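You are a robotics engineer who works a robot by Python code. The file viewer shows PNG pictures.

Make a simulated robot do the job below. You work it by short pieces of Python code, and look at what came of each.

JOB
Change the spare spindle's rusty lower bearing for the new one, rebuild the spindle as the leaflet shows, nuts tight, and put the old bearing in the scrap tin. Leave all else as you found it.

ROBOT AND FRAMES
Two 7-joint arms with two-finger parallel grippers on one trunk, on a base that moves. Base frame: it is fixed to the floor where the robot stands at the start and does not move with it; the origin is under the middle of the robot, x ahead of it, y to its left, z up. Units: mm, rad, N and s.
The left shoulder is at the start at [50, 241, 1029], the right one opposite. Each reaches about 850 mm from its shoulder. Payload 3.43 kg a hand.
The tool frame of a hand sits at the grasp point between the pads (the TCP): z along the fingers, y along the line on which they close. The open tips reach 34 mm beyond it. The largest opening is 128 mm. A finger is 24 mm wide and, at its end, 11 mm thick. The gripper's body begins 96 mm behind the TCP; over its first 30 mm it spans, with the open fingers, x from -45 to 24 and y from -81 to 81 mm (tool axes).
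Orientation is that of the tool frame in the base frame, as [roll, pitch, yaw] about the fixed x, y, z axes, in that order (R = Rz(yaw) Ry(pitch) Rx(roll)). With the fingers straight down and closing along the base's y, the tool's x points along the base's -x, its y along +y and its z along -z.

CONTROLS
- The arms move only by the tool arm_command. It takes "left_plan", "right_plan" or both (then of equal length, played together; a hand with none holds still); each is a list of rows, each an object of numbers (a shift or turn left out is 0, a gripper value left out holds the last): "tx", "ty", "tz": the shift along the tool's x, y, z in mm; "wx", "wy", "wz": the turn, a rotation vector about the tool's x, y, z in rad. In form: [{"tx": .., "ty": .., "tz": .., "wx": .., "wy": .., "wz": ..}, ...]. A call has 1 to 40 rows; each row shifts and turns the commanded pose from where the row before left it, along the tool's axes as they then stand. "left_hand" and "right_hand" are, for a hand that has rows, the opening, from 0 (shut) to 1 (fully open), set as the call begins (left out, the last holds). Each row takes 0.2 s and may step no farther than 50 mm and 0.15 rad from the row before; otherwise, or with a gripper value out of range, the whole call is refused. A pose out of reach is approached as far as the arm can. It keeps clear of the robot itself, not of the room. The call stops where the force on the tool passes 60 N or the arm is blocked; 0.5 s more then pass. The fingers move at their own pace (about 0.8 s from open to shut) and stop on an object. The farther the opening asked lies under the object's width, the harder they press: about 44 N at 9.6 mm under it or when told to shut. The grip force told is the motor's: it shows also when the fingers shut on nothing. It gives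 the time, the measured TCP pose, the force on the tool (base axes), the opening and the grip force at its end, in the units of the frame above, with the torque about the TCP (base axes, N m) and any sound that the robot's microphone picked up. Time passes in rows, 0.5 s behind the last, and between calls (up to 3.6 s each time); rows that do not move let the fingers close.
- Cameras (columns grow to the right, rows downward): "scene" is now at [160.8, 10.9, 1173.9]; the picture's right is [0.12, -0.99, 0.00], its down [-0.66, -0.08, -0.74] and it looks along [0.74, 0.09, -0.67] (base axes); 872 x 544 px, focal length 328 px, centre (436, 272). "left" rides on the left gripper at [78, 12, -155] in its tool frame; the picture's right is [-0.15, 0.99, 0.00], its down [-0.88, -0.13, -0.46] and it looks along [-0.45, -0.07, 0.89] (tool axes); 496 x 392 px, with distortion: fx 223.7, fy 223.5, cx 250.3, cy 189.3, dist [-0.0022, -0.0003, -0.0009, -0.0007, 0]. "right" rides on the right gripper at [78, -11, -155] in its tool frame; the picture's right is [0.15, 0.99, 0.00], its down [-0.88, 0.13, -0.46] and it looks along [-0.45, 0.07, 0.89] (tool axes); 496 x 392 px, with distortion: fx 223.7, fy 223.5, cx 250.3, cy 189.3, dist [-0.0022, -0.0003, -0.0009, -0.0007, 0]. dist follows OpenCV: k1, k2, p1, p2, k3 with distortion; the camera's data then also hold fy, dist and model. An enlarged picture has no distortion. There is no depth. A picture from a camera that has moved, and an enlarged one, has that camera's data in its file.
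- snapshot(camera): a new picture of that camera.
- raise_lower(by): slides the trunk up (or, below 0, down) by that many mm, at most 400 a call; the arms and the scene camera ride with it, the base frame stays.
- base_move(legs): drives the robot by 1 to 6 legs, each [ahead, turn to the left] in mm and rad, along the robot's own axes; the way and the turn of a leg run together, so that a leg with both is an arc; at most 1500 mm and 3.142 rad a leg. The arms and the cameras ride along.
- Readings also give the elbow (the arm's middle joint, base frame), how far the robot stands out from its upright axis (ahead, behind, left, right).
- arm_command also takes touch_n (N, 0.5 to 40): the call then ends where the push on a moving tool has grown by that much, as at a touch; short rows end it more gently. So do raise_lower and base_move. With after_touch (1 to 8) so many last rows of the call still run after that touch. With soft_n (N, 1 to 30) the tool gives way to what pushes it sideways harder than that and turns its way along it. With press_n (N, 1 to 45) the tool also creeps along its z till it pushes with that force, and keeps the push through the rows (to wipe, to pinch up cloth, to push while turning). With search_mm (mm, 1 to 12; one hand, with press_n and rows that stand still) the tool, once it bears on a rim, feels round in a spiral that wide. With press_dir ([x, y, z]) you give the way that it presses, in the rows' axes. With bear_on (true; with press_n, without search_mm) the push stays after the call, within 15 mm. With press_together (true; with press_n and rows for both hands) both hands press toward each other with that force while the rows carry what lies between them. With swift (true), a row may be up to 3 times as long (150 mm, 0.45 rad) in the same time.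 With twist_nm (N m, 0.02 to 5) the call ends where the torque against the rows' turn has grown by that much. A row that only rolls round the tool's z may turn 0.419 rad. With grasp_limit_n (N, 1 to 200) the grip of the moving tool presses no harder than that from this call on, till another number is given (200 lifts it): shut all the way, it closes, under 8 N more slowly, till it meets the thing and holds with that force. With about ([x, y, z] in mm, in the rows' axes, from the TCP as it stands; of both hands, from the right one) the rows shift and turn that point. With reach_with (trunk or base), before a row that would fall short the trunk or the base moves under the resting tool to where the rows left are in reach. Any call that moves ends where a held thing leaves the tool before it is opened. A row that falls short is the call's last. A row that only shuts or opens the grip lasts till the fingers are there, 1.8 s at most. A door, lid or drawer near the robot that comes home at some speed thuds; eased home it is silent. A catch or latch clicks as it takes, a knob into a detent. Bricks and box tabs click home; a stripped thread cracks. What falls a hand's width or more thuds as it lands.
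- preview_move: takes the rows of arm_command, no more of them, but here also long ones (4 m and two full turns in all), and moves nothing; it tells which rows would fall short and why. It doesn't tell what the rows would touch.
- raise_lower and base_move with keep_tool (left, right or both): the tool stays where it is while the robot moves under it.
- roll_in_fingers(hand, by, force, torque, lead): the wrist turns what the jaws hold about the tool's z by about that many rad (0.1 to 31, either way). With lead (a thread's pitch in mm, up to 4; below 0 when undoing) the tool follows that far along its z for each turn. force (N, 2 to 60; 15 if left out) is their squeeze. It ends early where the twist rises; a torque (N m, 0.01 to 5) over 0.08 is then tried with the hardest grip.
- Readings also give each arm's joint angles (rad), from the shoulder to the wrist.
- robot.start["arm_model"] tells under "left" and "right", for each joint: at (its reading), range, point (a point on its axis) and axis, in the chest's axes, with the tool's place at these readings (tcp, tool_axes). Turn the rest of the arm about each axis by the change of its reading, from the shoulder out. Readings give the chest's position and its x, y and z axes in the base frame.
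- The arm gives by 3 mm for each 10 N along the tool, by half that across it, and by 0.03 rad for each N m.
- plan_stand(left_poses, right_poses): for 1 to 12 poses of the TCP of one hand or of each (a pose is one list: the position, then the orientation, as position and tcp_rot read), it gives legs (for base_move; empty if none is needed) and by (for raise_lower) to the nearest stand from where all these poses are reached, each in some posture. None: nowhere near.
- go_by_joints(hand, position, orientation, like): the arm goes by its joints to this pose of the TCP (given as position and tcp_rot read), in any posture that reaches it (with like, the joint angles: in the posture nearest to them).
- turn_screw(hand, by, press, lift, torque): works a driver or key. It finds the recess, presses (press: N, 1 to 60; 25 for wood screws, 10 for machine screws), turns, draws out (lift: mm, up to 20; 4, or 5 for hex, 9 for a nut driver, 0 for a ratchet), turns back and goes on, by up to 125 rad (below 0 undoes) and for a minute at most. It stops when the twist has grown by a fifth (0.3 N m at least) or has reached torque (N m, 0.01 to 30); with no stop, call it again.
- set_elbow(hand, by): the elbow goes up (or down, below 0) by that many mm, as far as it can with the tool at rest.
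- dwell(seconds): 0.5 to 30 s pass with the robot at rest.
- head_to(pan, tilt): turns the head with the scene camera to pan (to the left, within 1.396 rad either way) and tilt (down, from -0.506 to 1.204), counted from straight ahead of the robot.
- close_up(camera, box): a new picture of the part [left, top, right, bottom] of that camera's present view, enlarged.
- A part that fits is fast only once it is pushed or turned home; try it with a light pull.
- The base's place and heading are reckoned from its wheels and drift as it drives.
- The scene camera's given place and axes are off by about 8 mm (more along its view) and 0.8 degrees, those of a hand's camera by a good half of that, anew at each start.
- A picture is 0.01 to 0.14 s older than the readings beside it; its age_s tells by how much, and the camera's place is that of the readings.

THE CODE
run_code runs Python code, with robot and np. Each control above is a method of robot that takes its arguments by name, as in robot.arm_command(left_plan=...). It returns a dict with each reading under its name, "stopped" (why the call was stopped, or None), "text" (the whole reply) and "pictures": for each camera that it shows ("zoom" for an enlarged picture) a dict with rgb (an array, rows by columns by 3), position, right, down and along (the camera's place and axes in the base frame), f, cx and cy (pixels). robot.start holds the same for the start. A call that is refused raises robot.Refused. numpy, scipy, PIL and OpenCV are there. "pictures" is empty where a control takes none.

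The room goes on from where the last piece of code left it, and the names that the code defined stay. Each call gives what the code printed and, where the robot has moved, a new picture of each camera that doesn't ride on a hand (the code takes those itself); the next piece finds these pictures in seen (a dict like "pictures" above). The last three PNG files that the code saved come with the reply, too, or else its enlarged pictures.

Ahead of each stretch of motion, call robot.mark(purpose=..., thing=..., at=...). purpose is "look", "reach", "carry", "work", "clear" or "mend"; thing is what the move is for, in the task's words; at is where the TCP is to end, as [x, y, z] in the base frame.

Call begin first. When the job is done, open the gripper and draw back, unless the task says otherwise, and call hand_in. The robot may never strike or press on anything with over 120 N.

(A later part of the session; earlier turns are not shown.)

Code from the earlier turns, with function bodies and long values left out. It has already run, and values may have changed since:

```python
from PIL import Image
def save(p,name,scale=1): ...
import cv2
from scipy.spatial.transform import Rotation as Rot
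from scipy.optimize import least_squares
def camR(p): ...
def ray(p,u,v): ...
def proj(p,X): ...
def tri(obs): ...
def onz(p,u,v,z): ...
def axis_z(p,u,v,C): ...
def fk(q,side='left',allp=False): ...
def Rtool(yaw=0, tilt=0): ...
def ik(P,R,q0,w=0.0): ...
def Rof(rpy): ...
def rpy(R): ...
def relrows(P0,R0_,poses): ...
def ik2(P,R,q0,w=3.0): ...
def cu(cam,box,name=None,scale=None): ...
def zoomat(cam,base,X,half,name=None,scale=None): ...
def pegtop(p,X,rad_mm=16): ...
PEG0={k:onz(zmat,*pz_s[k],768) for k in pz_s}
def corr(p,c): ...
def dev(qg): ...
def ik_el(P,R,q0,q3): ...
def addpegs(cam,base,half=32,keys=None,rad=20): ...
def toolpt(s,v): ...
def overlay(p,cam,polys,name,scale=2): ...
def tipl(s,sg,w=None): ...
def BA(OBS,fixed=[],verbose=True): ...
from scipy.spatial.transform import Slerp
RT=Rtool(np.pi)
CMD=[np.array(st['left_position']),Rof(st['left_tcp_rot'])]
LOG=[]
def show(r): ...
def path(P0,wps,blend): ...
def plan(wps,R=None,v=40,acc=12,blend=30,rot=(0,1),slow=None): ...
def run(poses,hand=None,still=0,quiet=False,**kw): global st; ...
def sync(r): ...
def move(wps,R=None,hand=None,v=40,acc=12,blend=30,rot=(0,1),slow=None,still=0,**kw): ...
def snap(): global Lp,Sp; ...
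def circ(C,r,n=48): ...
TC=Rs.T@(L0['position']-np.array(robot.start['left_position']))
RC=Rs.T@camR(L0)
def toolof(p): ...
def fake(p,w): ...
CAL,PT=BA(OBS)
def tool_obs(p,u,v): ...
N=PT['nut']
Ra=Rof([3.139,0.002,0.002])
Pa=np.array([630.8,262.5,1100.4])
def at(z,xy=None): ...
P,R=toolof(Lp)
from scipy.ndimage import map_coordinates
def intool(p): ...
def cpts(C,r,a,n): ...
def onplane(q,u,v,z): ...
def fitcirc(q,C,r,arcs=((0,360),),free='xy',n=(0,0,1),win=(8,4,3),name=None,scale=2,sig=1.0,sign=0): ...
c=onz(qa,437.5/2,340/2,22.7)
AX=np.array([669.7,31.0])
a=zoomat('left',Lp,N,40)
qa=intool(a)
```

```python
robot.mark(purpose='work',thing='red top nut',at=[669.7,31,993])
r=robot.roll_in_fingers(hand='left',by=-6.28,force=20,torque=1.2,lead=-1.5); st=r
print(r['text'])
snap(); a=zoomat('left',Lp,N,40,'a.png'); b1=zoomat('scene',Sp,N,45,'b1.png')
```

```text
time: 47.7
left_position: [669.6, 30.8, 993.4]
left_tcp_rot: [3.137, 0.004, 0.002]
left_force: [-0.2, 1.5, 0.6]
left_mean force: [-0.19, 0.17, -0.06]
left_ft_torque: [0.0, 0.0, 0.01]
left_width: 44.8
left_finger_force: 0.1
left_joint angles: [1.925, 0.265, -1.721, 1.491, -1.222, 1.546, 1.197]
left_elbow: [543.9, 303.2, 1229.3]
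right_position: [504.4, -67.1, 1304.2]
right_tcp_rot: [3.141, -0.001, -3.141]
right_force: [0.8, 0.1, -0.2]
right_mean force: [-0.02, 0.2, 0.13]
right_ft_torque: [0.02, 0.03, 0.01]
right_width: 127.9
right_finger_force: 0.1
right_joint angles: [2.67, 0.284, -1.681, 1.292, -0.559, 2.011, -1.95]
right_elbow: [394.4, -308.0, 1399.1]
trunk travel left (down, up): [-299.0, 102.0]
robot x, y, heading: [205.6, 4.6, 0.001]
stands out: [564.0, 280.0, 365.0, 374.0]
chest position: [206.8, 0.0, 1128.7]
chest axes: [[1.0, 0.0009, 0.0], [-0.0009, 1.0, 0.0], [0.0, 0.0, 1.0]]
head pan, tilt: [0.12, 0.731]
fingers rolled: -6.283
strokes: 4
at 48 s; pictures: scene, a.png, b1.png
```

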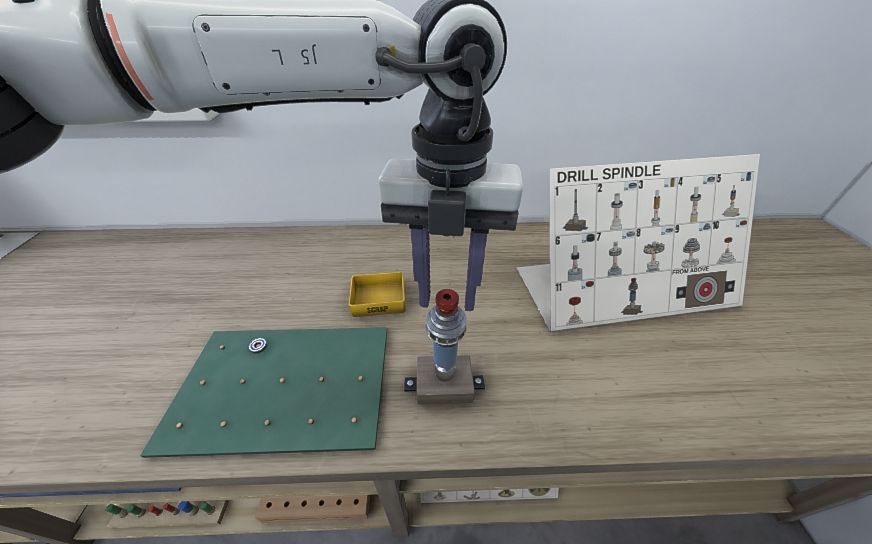

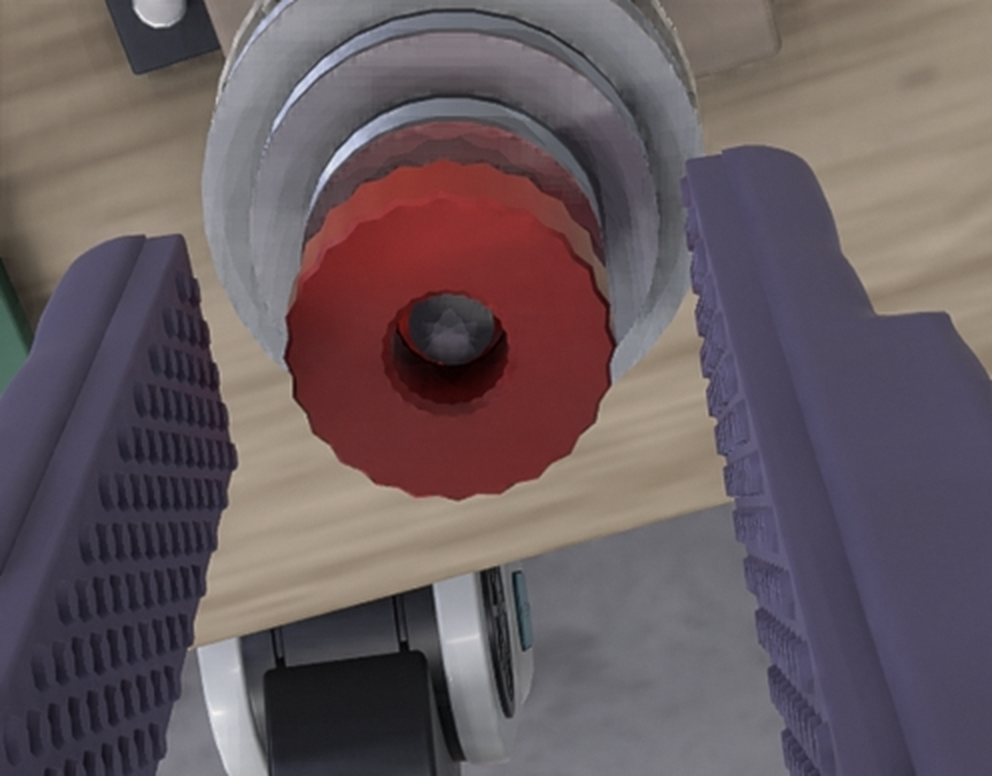

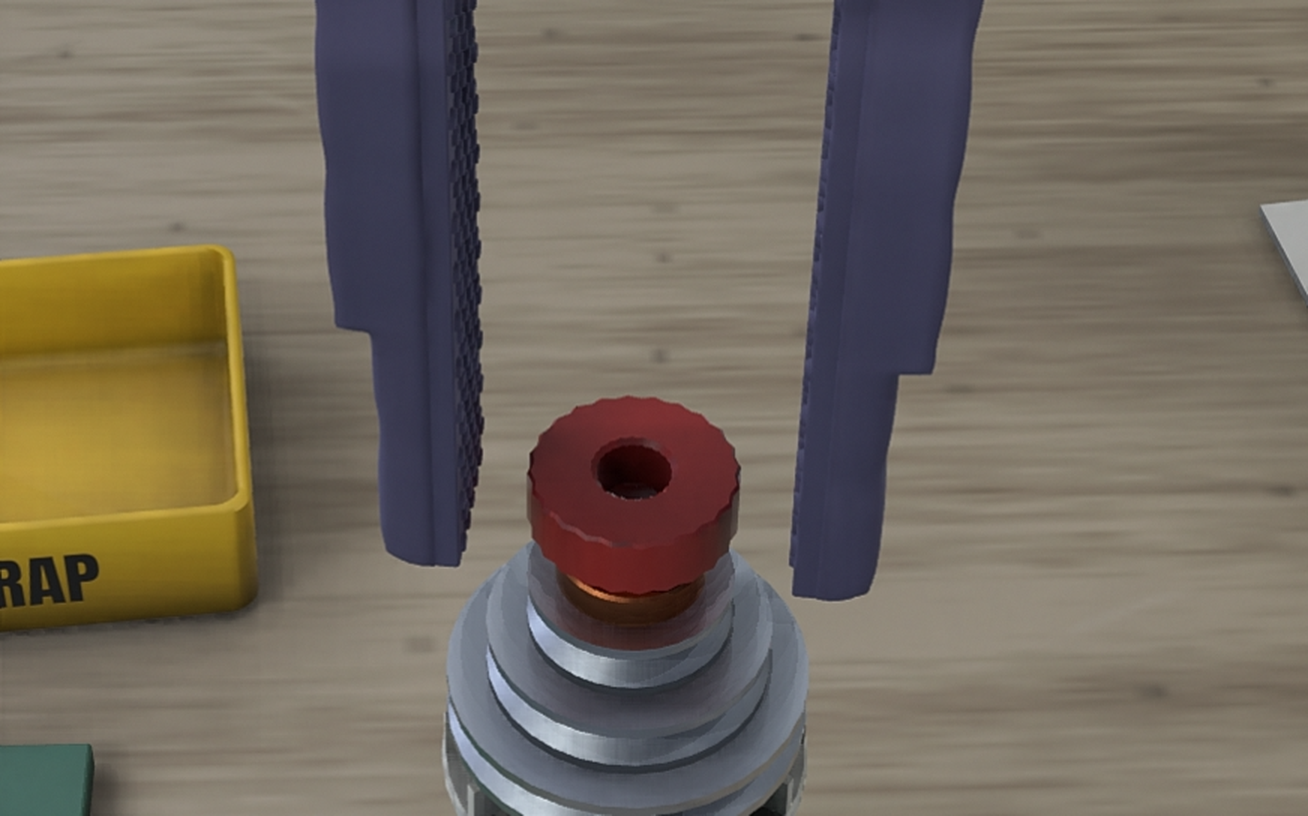

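```python
robot.mark(purpose='work',thing='red top nut',at=[669.7,31,999])
r=robot.roll_in_fingers(hand='left',by=-31,force=15,torque=1.2,lead=-1.5); st=r
show(r); print(r['left_tcp_rot'],r['left_joint angles'])
snap(); a=zoomat('left',Lp,N,40,'a.png'); b1=zoomat('scene',Sp,N,45,'b1.png')
```

```text
t 111.0 pos [669.4  30.5 998.3] cmd [669.7  31.  991.3] rot err mrad [  -0.21    3.84 1935.  ] F [-0.2, 0.0, 0.7] T [-0.02, 0.02, 0.0] w 45.2 ff 0.0 stop None
    ['fingers rolled: -14.486', 'strokes: 6']
[-3.139, 0.002, 1.935] [2.155, 0.195, -2.026, 1.487, -0.953, 1.344, 3.018]
at 111 s; pictures: scene, a.png, b1.png
```

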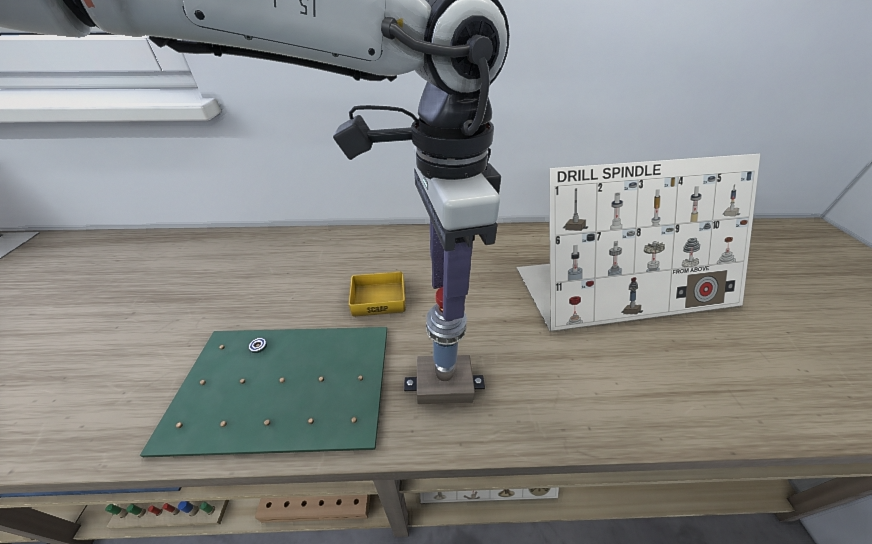

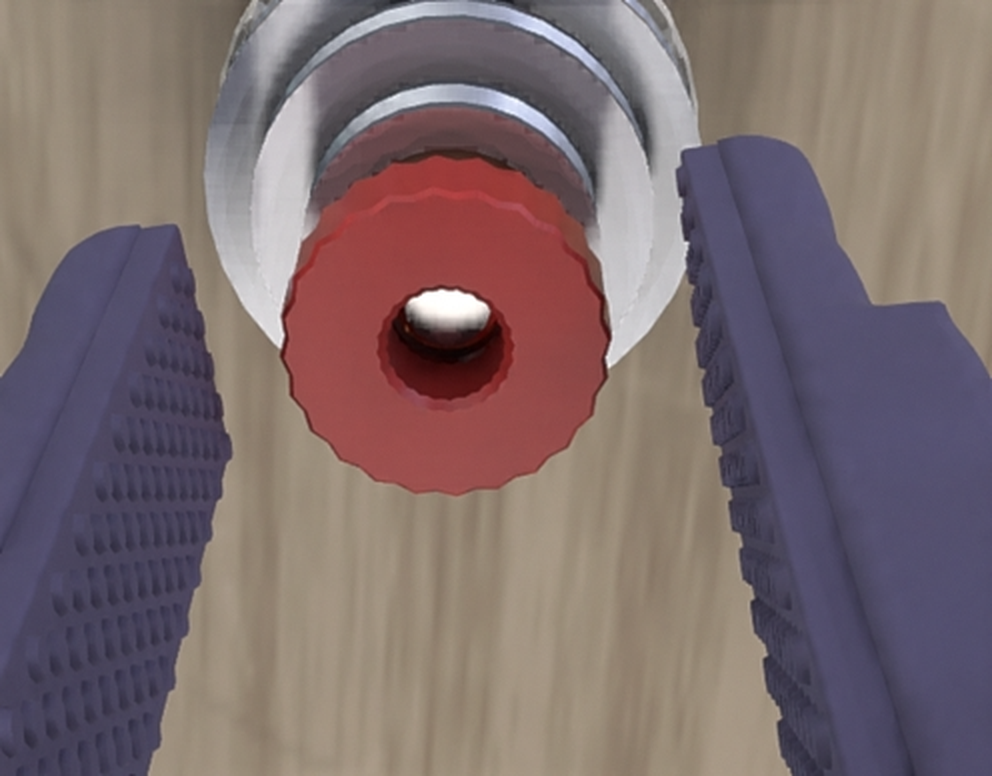

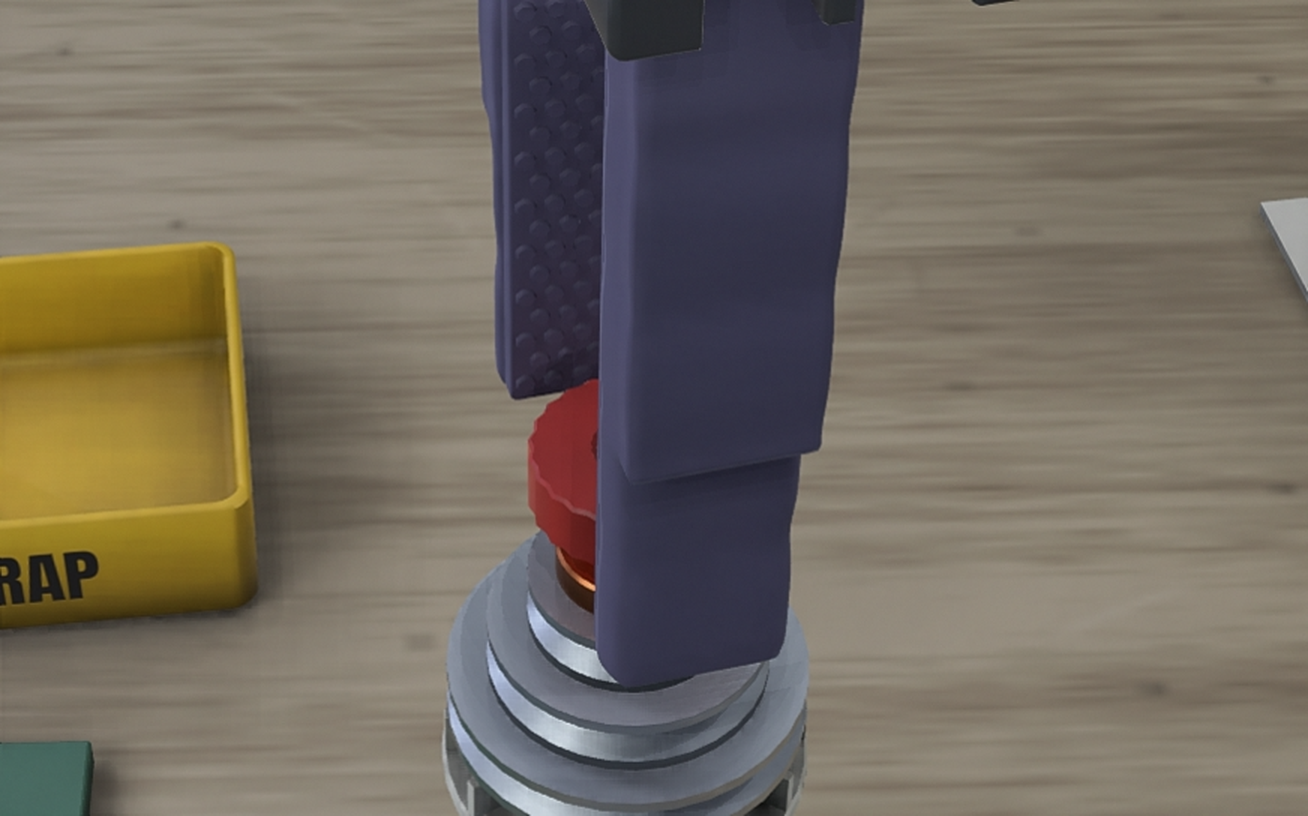

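```python
print(r['text'][-200:], r['stopped'])
r=robot.roll_in_fingers(hand='left',by=-14,force=15,torque=1.2,lead=-1.5); st=r
show(r); print(r['left_tcp_rot'],r['left_joint angles'])
snap(); a=zoomat('left',Lp,N,40,'a.png'); b1=zoomat('scene',Sp,N,45,'b1.png')
```

```text
533.0, 280.0, 352.0, 373.0]
chest position: [207.1, 0.5, 1127.3]
chest axes: [[1.0, 0.0009, 0.0], [-0.0009, 1.0, 0.0], [0.0, 0.0, 1.0]]
head pan, tilt: [0.12, 0.731]
fingers rolled: -14.486
strokes: 6 None
t 129.1 pos [ 671.7   30.6 1002.2] cmd [669.7  31.  991.3] rot err mrad [  -0.21    3.84 1937.  ] F [0.0, 0.1, 0.0] T [-0.02, 0.03, 0.05] w 28.9 ff 12.4 stop it has come off its thread and is still held
    ['fingers rolled: -3.142', 'strokes: 2', 'stopped: it has come off its thread and is still held']
[-3.139, 0.002, 1.937] [2.173, 0.192, -2.037, 1.478, -0.932, 1.346, 3.005]
at 129 s; pictures: scene, a.png, b1.png
```

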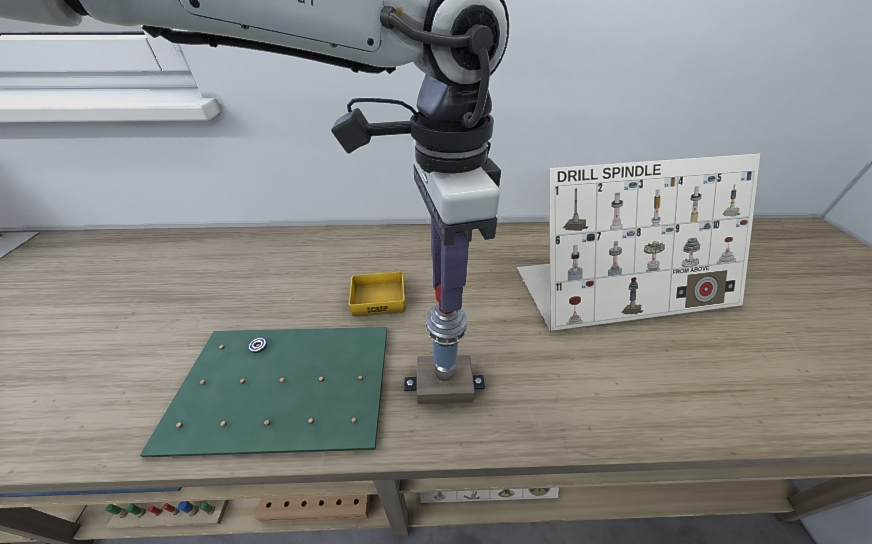

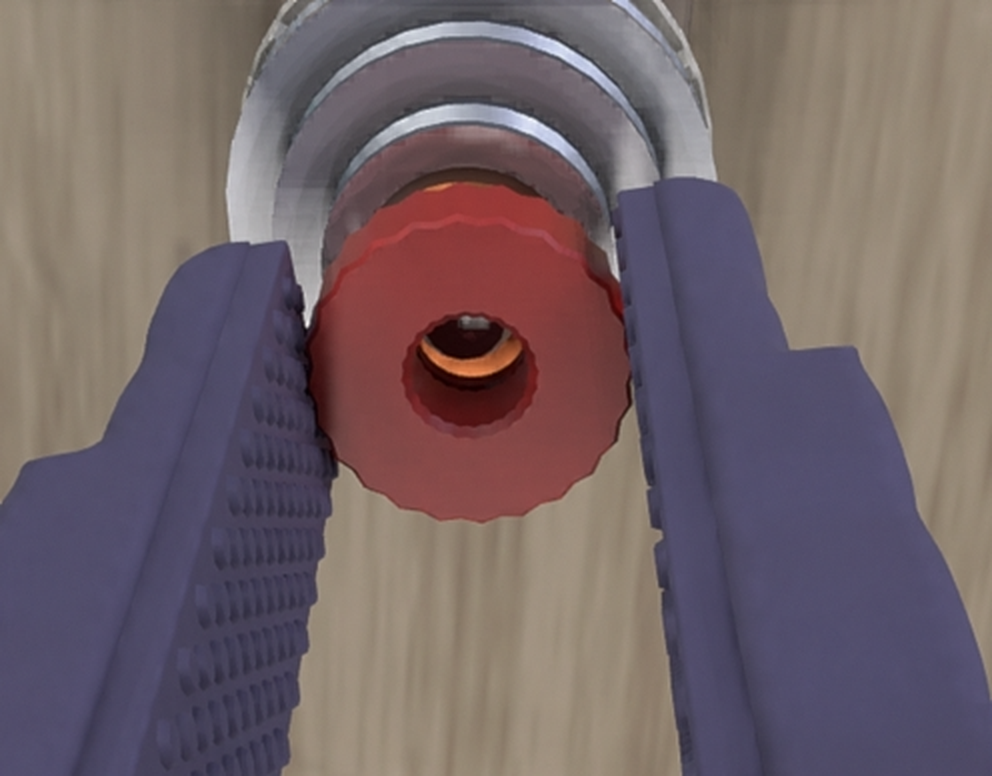

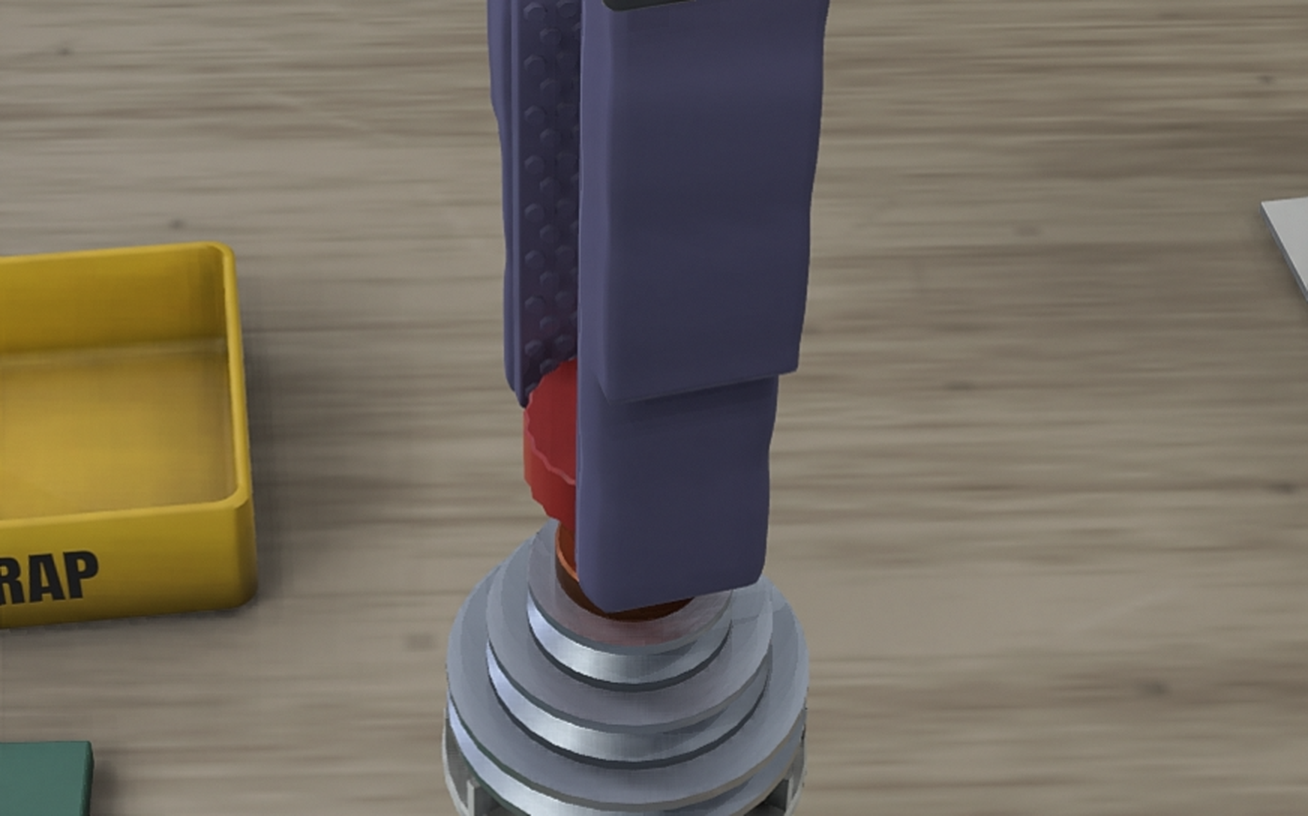

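```python
for l in LOG+[st]: print(l['time'],l['right_position'],l['right_tcp_rot'],l['left_position'],l['left_tcp_rot'],l['chest position'])
P,R=toolof(Lp); print(P,rpy(R))
qa=intool(a); c=onz(qa,470/2,370/2,23); print(c, fitcirc(qa,c,14.8,arcs=((110,250),),free='xy'))
# mat surface height from the scene picture: base of pegs, mat edge
m1=zoomat('scene',Sp,PT['a1'],20,'m1.png')
cs=corr(m1,CAL['scene']); print(fitcirc(cs,PT['a1'],3,free='xyr',arcs=((100,260),),name='m1.png',scale=1.5))
```

```text
12.2 [504.4, -67.1, 1304.2] [3.141, -0.001, -3.141] [669.7, 27.0, 1025.1] [3.141, 0.002, 0.004] [207.0, -0.8, 1129.9]
13.1 [504.5, -67.2, 1304.2] [3.141, -0.001, -3.141] [670.3, 29.9, 991.2] [3.141, 0.002, 0.004] [207.1, -0.9, 1129.9]
14.8 [504.4, -67.2, 1304.2] [3.141, -0.001, -3.141] [670.0, 30.8, 993.5] [3.141, 0.002, 0.004] [207.0, -0.9, 1129.9]
129.1 [504.4, -67.2, 1304.2] [3.141, -0.001, -3.141] [671.7, 30.6, 1002.2] [-3.139, 0.002, 1.937] [207.2, 0.5, 1127.2]
[ 670.94   31.18 1002.48] [-3.135617730276545, -0.003373694150174078, 1.9353777954332578]
[ 0.94  0.12 23.  ] (array([ 0.69,  0.08, 23.  , 14.8 ]), 0.5647326530228695, 47)
(array([588.05, 159.4 , 771.26,   3.54]), 0.24859112477056267, 54)
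at 129 s; pictures: m1.png
```

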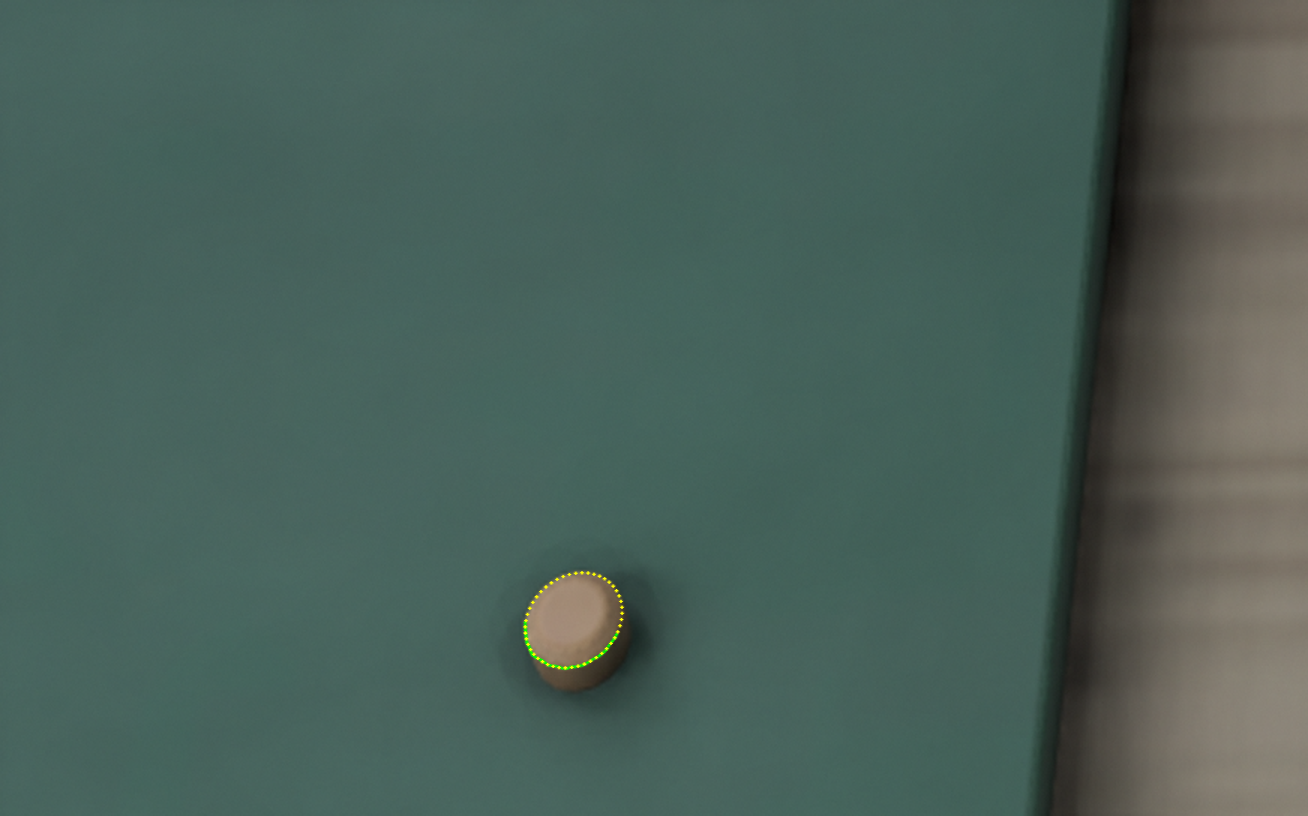

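```python
ZM=767.0
FREE=[k for k in PEG0 if k!='c4']
def viewtool(X,half=33):
    # enlarged hand picture about a point given in the tool frame; returned in tool axes
    u,v=proj(intool(Lp),np.array(X,float)); H,W=Lp['rgb'].shape[:2]; hw=half*W/H
    l=np.clip(u-hw,0,W-2*hw); t=np.clip(v-half,0,H-2*half)
    return intool(cu('left',[l,t,l+2*hw,t+2*half]))
def pegfit(q,X,n):
    d=pegtop(q,X,6)
    if d is None: return None
    (u,v),s=d; c=onz(q,u,v,X[2]); dist=np.linalg.norm(X-q['position'])
    e=proj(q,cpts(c,3.1,np.linspace(0,6.283,40),n)); area=cv2.contourArea(e.astype(np.float32))
    return u,v,s[4]/area
def locate(verbose=True,sp=1.5):
    obs=[];tiles=[]; n=CMD[1].T@[0,0,-1.]
    for k in FREE:
        X=CMD[1].T@(PT[k]-CMD[0]); q0_=intool(Lp); u,v=proj(q0_,X)
        if not(25<u<470 and 15<v<235) or np.linalg.norm(X[:2])>190: continue
        q=viewtool(X); d=pegfit(q,X,n)
        if d is None: continue
        ok=0.72<d[2]<1.35
        im=cv2.resize(cv2.getRectSubPix(q['rgb'],(80,80),(d[0]-.5,d[1]-.5)),(100,100)); cv2.circle(im,(50,50),2,(0,255,0) if ok else (255,0,0),-1); cv2.putText(im,'%s %.2f'%(k,d[2]),(2,12),0,0.4,(255,255,255)); tiles.append(im)
        if ok: obs.append((k,q,d[0],d[1]))
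    if tiles: Image.fromarray(np.hstack(tiles)).save('t.png')
    tip=np.array([0,0,36.])
    def pose(x): R=Rot.from_rotvec(x[3:]/1000).as_matrix()@CMD[1]; return CMD[0]+CMD[1]@tip+x[:3]-R@tip,R
    def f(x):
        P,R=pose(x); res=list(x[:3]/sp)+list(x[3:]/3.)
        for k,q,u,v in obs:
            X=R.T@(PT[k]-P); res+=list((proj(q,X)-[u,v])*np.linalg.norm(X-q['position'])/q['f']/0.25)
        return res
    s=least_squares(f,np.zeros(6),loss='soft_l1',f_scale=2)
    if verbose: print('locate',[o[0] for o in obs],'tip err',s.x[:3],'rot mrad',s.x[3:],'maxres',np.round(abs(s.fun[6:]).max(),1) if obs else None)
    return s.x
def to_mat(xy,zclear,zhov,R=None,slow=None,rot=(0.15,0.8),**kw):
    xy=np.array(xy[:2]); d=(xy-AX)/np.linalg.norm(xy-AX); D=np.linalg.norm(xy-AX)
    w=[at(zclear+22,CMD[0][:2])]
    if D>230: w+=[at(zclear+22,AX+d*110),at(zhov+100,xy)]
    else: w+=[at(zclear+22,xy)]
    return move(w+[at(zhov,xy)],RT if R is None else R,blend=[22,70,70][:len(w)] if len(w)==3 else [22,70],v=45,rot=rot,slow=slow,still=1,**kw)
CMD[0]=np.array([671.3,30.9,1002.3]); CMD[1]=Rtool(np.pi+1.936); print(rpy(CMD[1]))
robot.mark(purpose='carry',thing='red top nut',at=at(804,PT['b5'][:2]).tolist())
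r=to_mat(PT['b5'],1012,822,grasp_limit_n=20,hand=0); print(r['left_joint angles'])
snap(); e=locate()
q=viewtool([0,0,25]); print(fitcirc(q,[0.7,0,23],14.8,arcs=((110,250),),free='xy',name='a.png'))
```

```text
[3.141592653589793, 0.0, 1.9359999999999997]
t 136.3 pos [615.7 427.5 822.8] cmd [618.37 428.16 822.  ] rot err mrad [-0.59 -0.    6.  ] F [0.5, -0.1, -0.3] T [-0.01, 0.01, -0.02] w 28.8 ff 16.6 stop None
    ["left joints allow a turn about the tool's z of: [3.316, -2.443]"]
[1.939, 1.307, -2.224, 1.803, -1.543, 1.26, 0.464]
locate ['a3', 'a4', 'a5', 'b3', 'b4', 'c5'] tip err [-2.98 -0.27 -1.26] rot mrad [-0.16 -1.46  2.46] maxres 1.0
(array([ 0.72,  0.08, 23.  , 14.8 ]), 0.7050325790533383, 47)
at 136 s; pictures: scene, t.png, a.png
```

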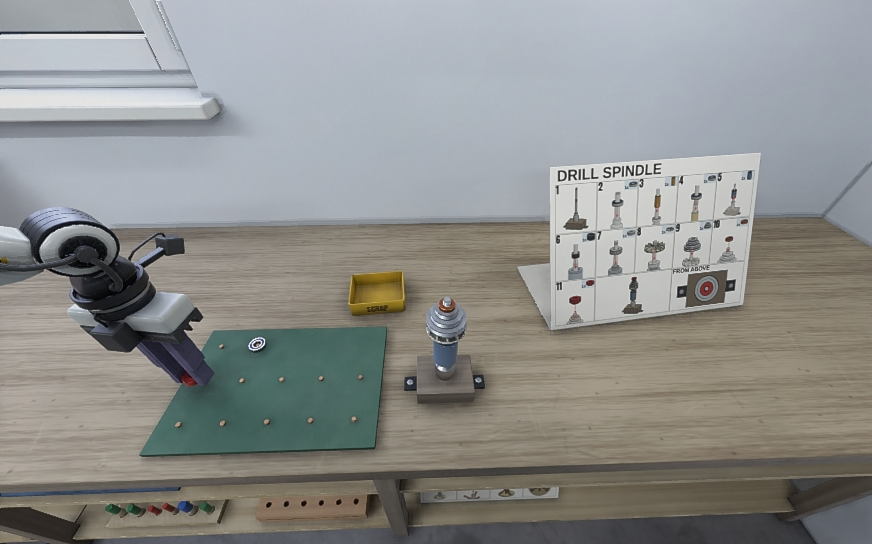

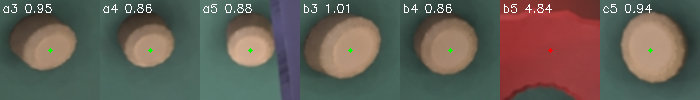

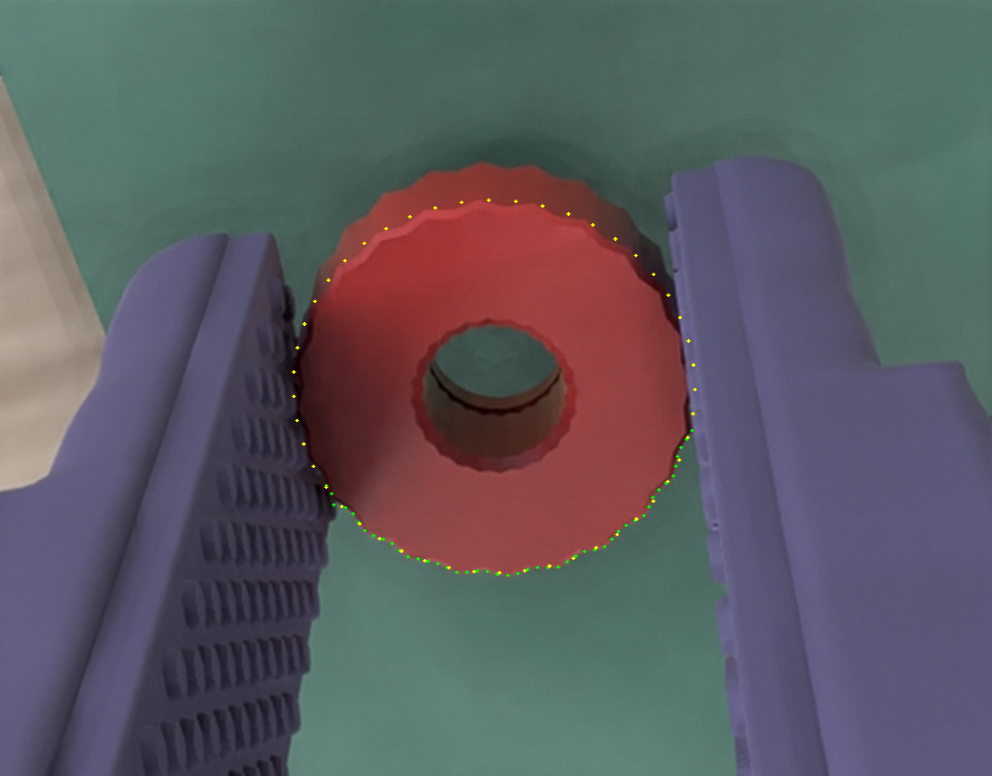

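```python
def adopt(e,rotgain=0.5,zgain=0.6):
    # take the seen error into the bookkeeping of the commanded pose
    Rm=Rof(st['left_tcp_rot']); w=Rot.from_matrix(Rm@CMD[1].T).as_rotvec()
    CMD[0]=CMD[0]+np.array([e[0],e[1],zgain*e[2]+(1-zgain)*(st['left_position'][2]-CMD[0][2])])
    CMD[1]=Rot.from_rotvec(w*rotgain).as_matrix()@CMD[1]
def line(P,R=None,step=4.):
    P=np.array(P,float); n=max(1,int(np.ceil(np.linalg.norm(P-CMD[0])/step))); R=CMD[1] if R is None else R
    sl=Slerp([0,1],Rot.from_matrix([CMD[1],R]))
    return [(CMD[0]+(P-CMD[0])*(i+1)/n,sl((i+1)/n).as_matrix()) for i in range(n)]
def down(xy,z1,z2,touch=4,R=None,step=3.,**kw):
    # correct sideways on the way to z1, then straight down to z2 or to a touch
    R=RT if R is None else R; xy=np.array(xy[:2]); ps=line(at(z1,xy),R,5.)
    n=int(np.ceil((z1-z2)/step)); ps+=[(at(z1+(z2-z1)*(i+1)/n,xy),R) for i in range(n)]
    r=run(ps,touch_n=touch,**kw)
    if r['stopped']: CMD[0][:2]=0.75*xy+0.25*CMD[0][:2]; CMD[1]=R.copy()
    return r
adopt(e,0.8)
r=down(PT['b5'][:2]-[0.5,0],813,801,touch=3,step=2.5)
snap(); e=locate(); q=viewtool([0,0,25]); print(fitcirc(q,[0.7,0,23],14.8,arcs=((110,250),),free='xy',name='a.png'))
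```

```text
t 138.2 pos [618.1 428.8 804.8] cmd [618.1 428.8 804.8] rot err mrad [0. 0. 0.] F [0.5, -0.8, 0.2] T [0.0, -0.01, 0.04] w 28.8 ff 16.7 stop stopped in row 7 (left hand): the force on the tool changed by as much as was asked; the commanded pose now lies on the row's line, as far along as the tool got
    ["left joints allow a turn about the tool's z of: [3.316, -2.443]", "stopped in row 7 (left hand): the force on the tool changed by as much as was asked; the commanded pose now lies on the row's line, as far along as the tool got"]
locate ['a3', 'a4', 'a5', 'b3', 'b4', 'c5'] tip err [-1.1   0.45 -0.55] rot mrad [-1.37 -1.01 -2.39] maxres 1.2
(array([ 0.68,  0.11, 23.  , 14.8 ]), 0.7453621194169759, 42)
at 138 s; pictures: scene, t.png, a.png
```

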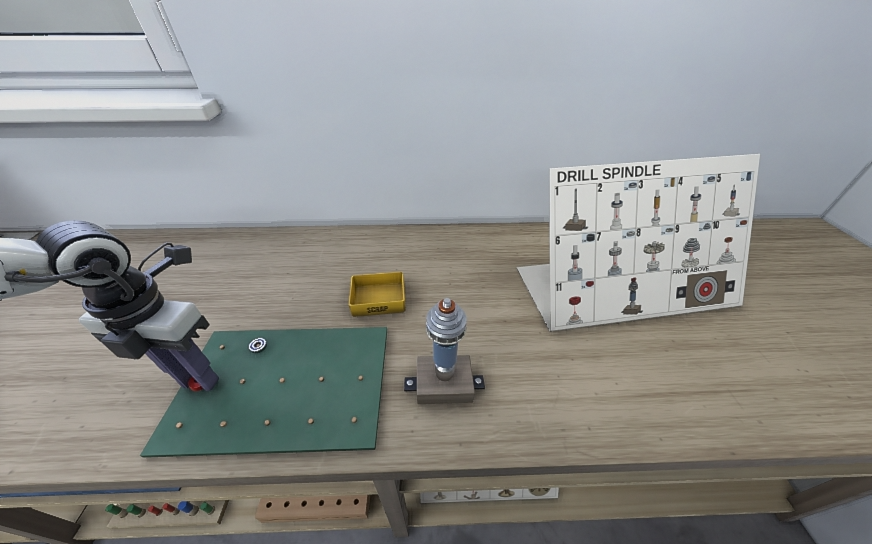

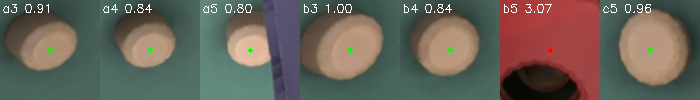

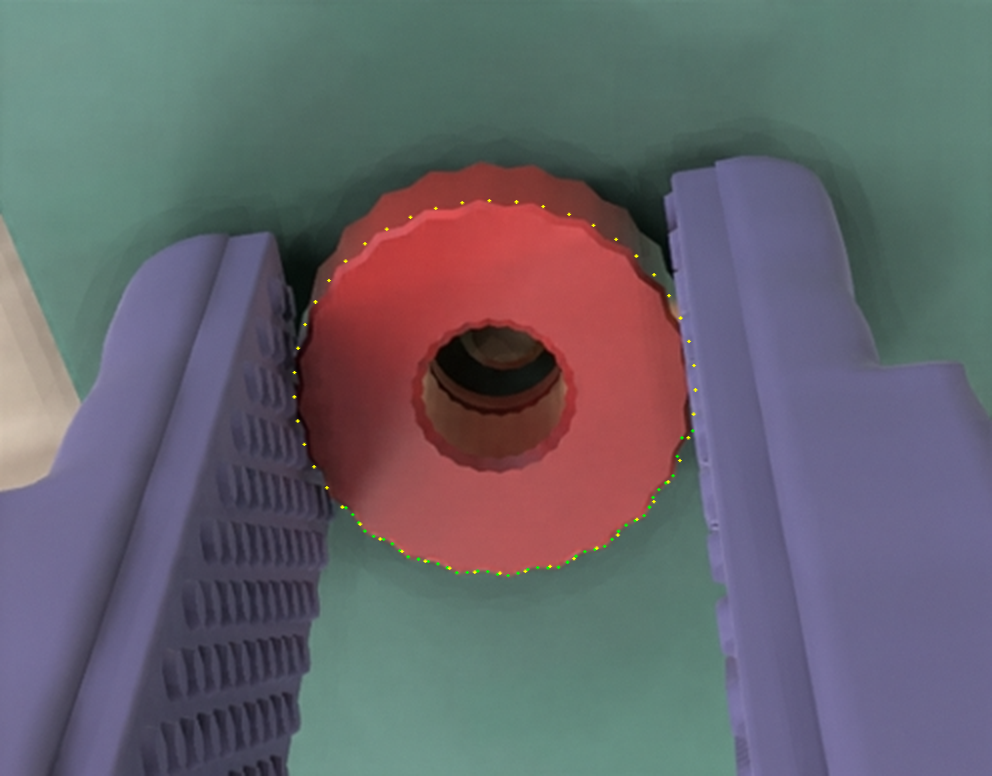

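```python
def down(xy,z1,z2,touch=4,R=None,step=3.,**kw):
    R=RT if R is None else R; xy=np.array(xy[:2]); ps=line(at(z1,xy),R,5.)
    n=int(np.ceil((z1-z2)/step)); ps+=[(at(z1+(z2-z1)*(i+1)/n,xy),R) for i in range(n)]
    r=run(ps,touch_n=touch,quiet=True,**kw)
    if r['stopped']: CMD[0][:2]=xy; CMD[1]=R.copy()
    show(r); return r
def show(r):
    R=Rof(r['left_tcp_rot'])
    print('t',r['time'],'pos',np.array(r['left_position']),'cmd',CMD[0],'rot',1000*Rot.from_matrix(R@CMD[1].T).as_rotvec(),'F',r['left_force'],r.get('left_mean force',''),'T',r['left_ft_torque'],'w',r['left_width'],'ff',r['left_finger_force'])
    known=('time','left_','right_','trunk','robot x','stands','chest','head','left joints allow')
    ex=[l[:260] for l in r['text'].split('\n') if not l.startswith(known)]
    if ex: print('   ',ex)
CMD[0]=np.array([617.3,428.7,804.4]); CMD[1]=RT.copy()
PARK={'red':dict(peg='b5',P=CMD[0].copy())}; FREE.remove('b5')
def viewS(X,half=25): return corr(zoomat('scene',Sp,X,half),CAL['scene'])
def ov(q,polys,name,scale=None):
    scale=scale or (1.5 if q['rgb'].shape[1]>600 else 2)
    im=np.array(Image.fromarray(q['rgb']).resize((int(q['rgb'].shape[1]*scale),int(q['rgb'].shape[0]*scale)),Image.LANCZOS))
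    cols=[(255,255,0),(0,255,0),(0,255,255),(255,0,255),(255,128,0)]
    for i,pl in enumerate(polys):
        for a in np.atleast_2d(proj(q,np.array(pl)))*scale-0.5: cv2.circle(im,tuple((a*8).astype(int)),9,cols[i%5],-1,cv2.LINE_AA,3)
    Image.fromarray(im).save(name)
SX=PT['nut'][:2].copy()
s=viewS(at(940,SX),30); save(s,'s0.png',1.5)
ov(s,[circ(at(962,SX),4),circ(at(954.6,SX),11),circ(at(947.6,SX),15),circ(at(937,SX),21),circ(at(926,SX),27.5)],'s.png')
```

```text
at 138 s; pictures: s0.png, s.png
```

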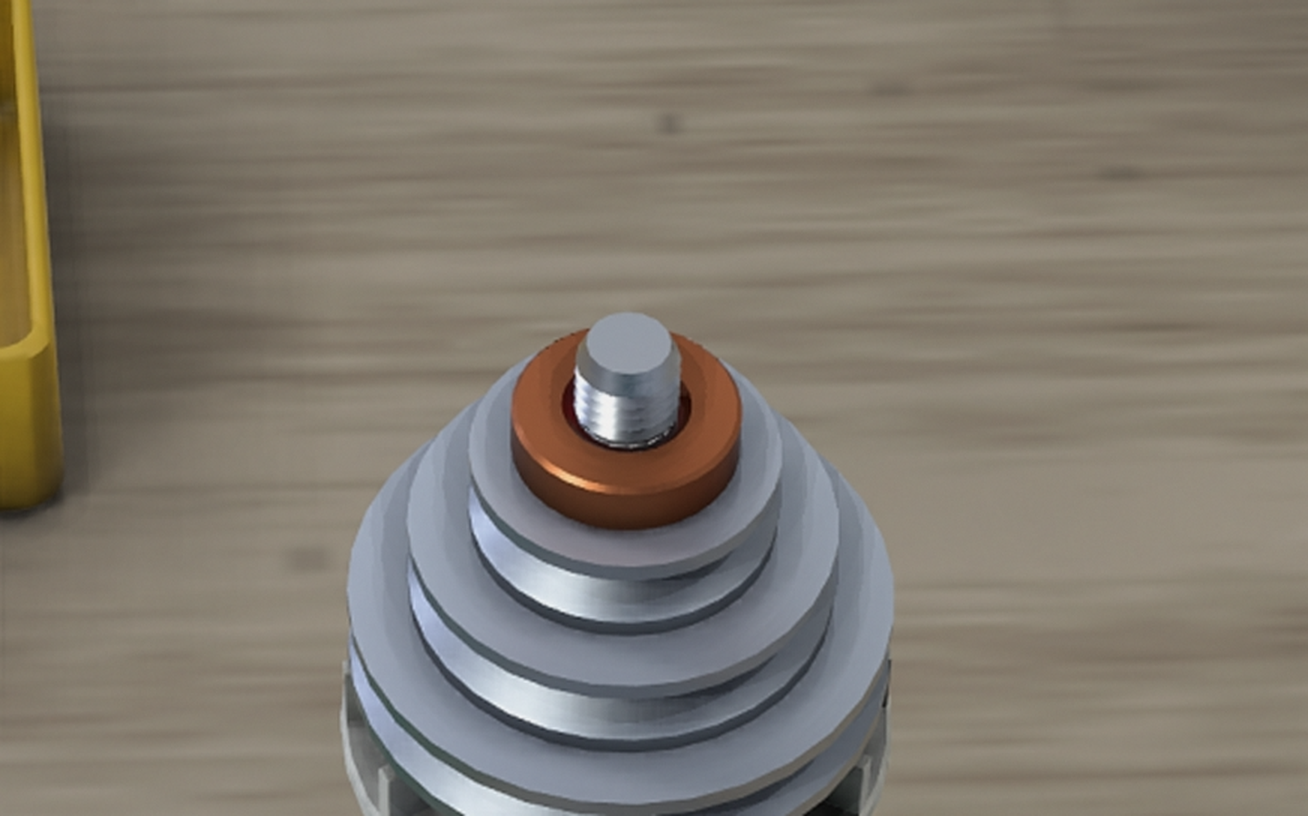

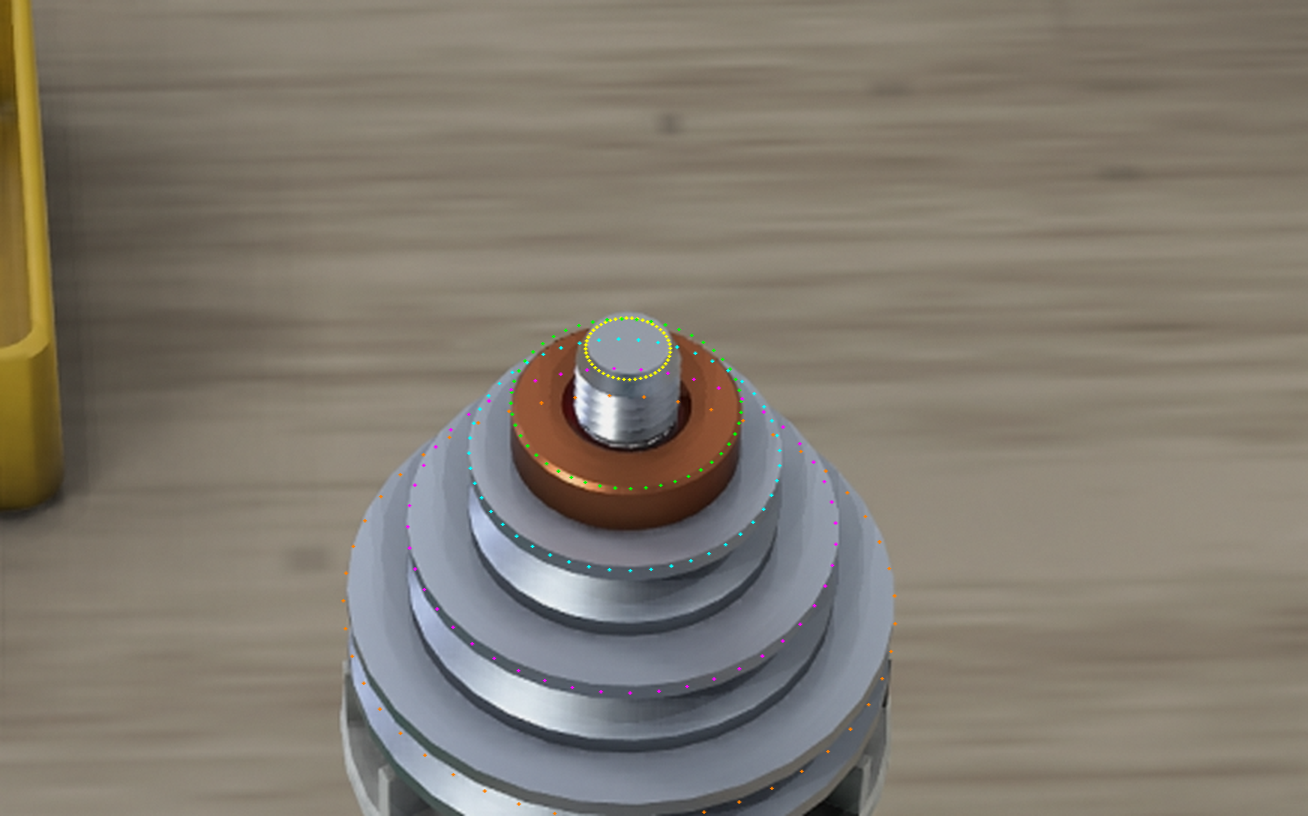

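```python
print('tip',fitcirc(s,at(962.6,SX),4,free='yzr',win=(4,3,2)))
print('orange top',fitcirc(s,at(954.0,SX),11,free='yzr',arcs=((30,100),(260,330)),win=(4,3,2)))
print('orange bottom',fitcirc(s,at(948.2,SX),11,free='yz',arcs=((110,250),),win=(4,3,2)))
print('p1 top',fitcirc(s,at(948.2,SX),15,free='yzr',arcs=((50,310),),win=(3,2,2)))
print('p2 top',fitcirc(s,at(938,SX),21,free='yzr',arcs=((50,310),),win=(3,2,2)))
print('p3 top',fitcirc(s,at(928,SX),27,free='yzr',arcs=((50,310),),win=(3,2,2)))
s2=viewS(at(915,SX),32)
ov(s2,[circ(at(928,SX),27),circ(at(919.5,SX),27),circ(at(918,SX),27),circ(at(908,SX),28),circ(at(906,SX),28)],'s.png')
```

```text
tip (array([670.45,  30.09, 962.78,   3.99]), 0.01257474694300266, 120)
orange top (array([670.45,  30.08, 953.79,  11.05]), 0.23307755417872847, 48)
orange bottom (array([670.45,  30.09, 948.67,  11.  ]), 0.2445171247277625, 47)
p1 top (array([670.45,  30.08, 948.28,  15.08]), 0.030853877326960898, 87)
p2 top (array([670.45,  30.07, 938.21,  21.1 ]), 0.24387195575791748, 87)
p3 top (array([670.45,  30.06, 928.15,  27.12]), 0.24696910276427497, 87)
at 138 s; pictures: s.png
```

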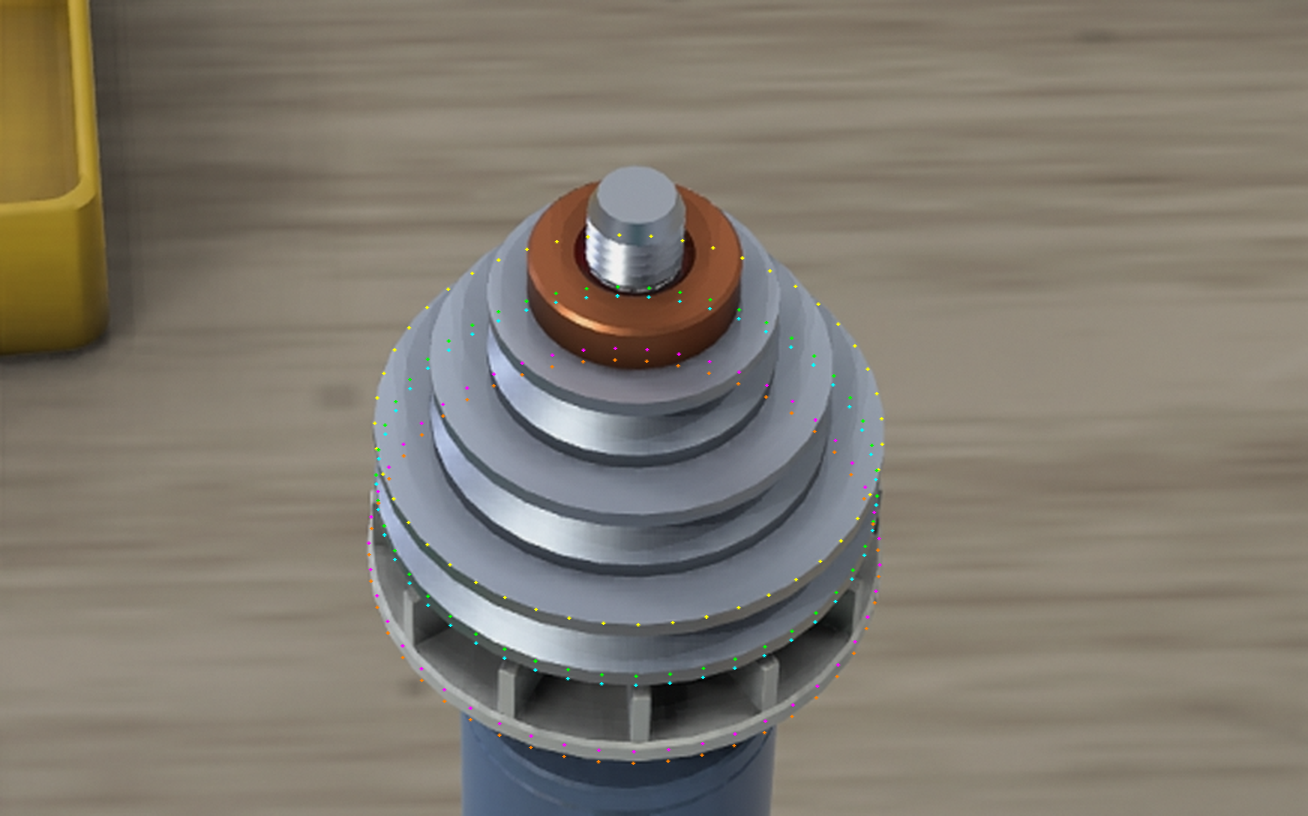

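```python
ZT=962.8; SX=np.array([670.45,30.1]); PT['tip']=at(ZT,SX)
def grip(w,limit=None):
    kw={} if limit is None else dict(grasp_limit_n=limit)
    return run([],hand=w,still=1,**kw)
def to_spindle(zclear,zhov,R=None,hand=None,rot=(0.15,0.8),xy=None,up=100,**kw):
    ax=AX if xy is None else np.array(xy)
    p=CMD[0][:2].copy(); d=(p-ax)/np.linalg.norm(p-ax); D=np.linalg.norm(p-ax)
    if D>230: w=[at(CMD[0][2]+up,p),at(zclear+15,ax+d*110),at(zclear+15,ax)]; bl=[70,70,20]
    else: w=[at(zclear+15,p),at(zclear+15,ax)]; bl=[70,20]
    return move(w+[at(zhov,ax)],RT if R is None else R,hand=hand,blend=bl,v=45,rot=rot,still=1,**kw)
def seen_circle(Xw,r,arcs=((0,360),),free='xy',name=None,win=(14,6,3),half=33,X0=None,sign=0):
    X=CMD[1].T@(np.array(Xw)-CMD[0]) if X0 is None else np.array(X0,float); n=CMD[1].T@[0,0,-1.]
    q=viewtool(X,half); x,res,cnt=fitcirc(q,X,r,arcs,free,n,win,name,sign=sign)
    print('circle tool',x,'pred',X,'res %.2f'%res,cnt); return x,X,q
robot.mark(purpose='clear',thing='red top nut',at=at(900,CMD[0][:2]).tolist())
grip(39)
robot.mark(purpose='reach',thing='orange spacer',at=at(983.4).tolist())
to_spindle(1005,1002)
snap(); x,X,q=seen_circle(at(953.9,SX),11,arcs=((60,300),),name='a.png',win=(20,8,3)); seen_circle(PT['tip'],4,X0=x[:3]-[0,0,8.9],win=(5,3,2),name='b.png')
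s=viewS(at(962,SX),30); ov(s,[[CMD[0]+CMD[1]@[sx*11.74,sy*(st['left_width']/2+1.18),34] for sx in (1,-1) for sy in (1,-1)],circ(PT['tip'],4)],'s.png')
```

```text
t 139.0 pos [618.  428.8 804.7] cmd [617.3 428.7 804.4] rot [-4.59  3.    0.01] F [0.1, 0.4, 0.0] [0.17, -0.35, 0.33] T [0.02, -0.02, -0.02] w 38.8 ff 0.1
t 142.4 pos [ 669.6   30.  1003.8] cmd [ 669.7   31.  1002. ] rot [-3.59  8.    0.01] F [-0.1, -0.1, 0.9]  T [0.01, -0.01, 0.01] w 38.8 ff 0.1
circle tool [ 0.46 -0.12 48.1  11.  ] pred [ 0.75  0.9  48.1 ] res 0.24 76
circle tool [ 0.4  -0.15 39.2   4.  ] pred [ 0.46 -0.12 39.2 ] res 0.25 111
at 142 s; pictures: scene, a.png, b.png, s.png
```

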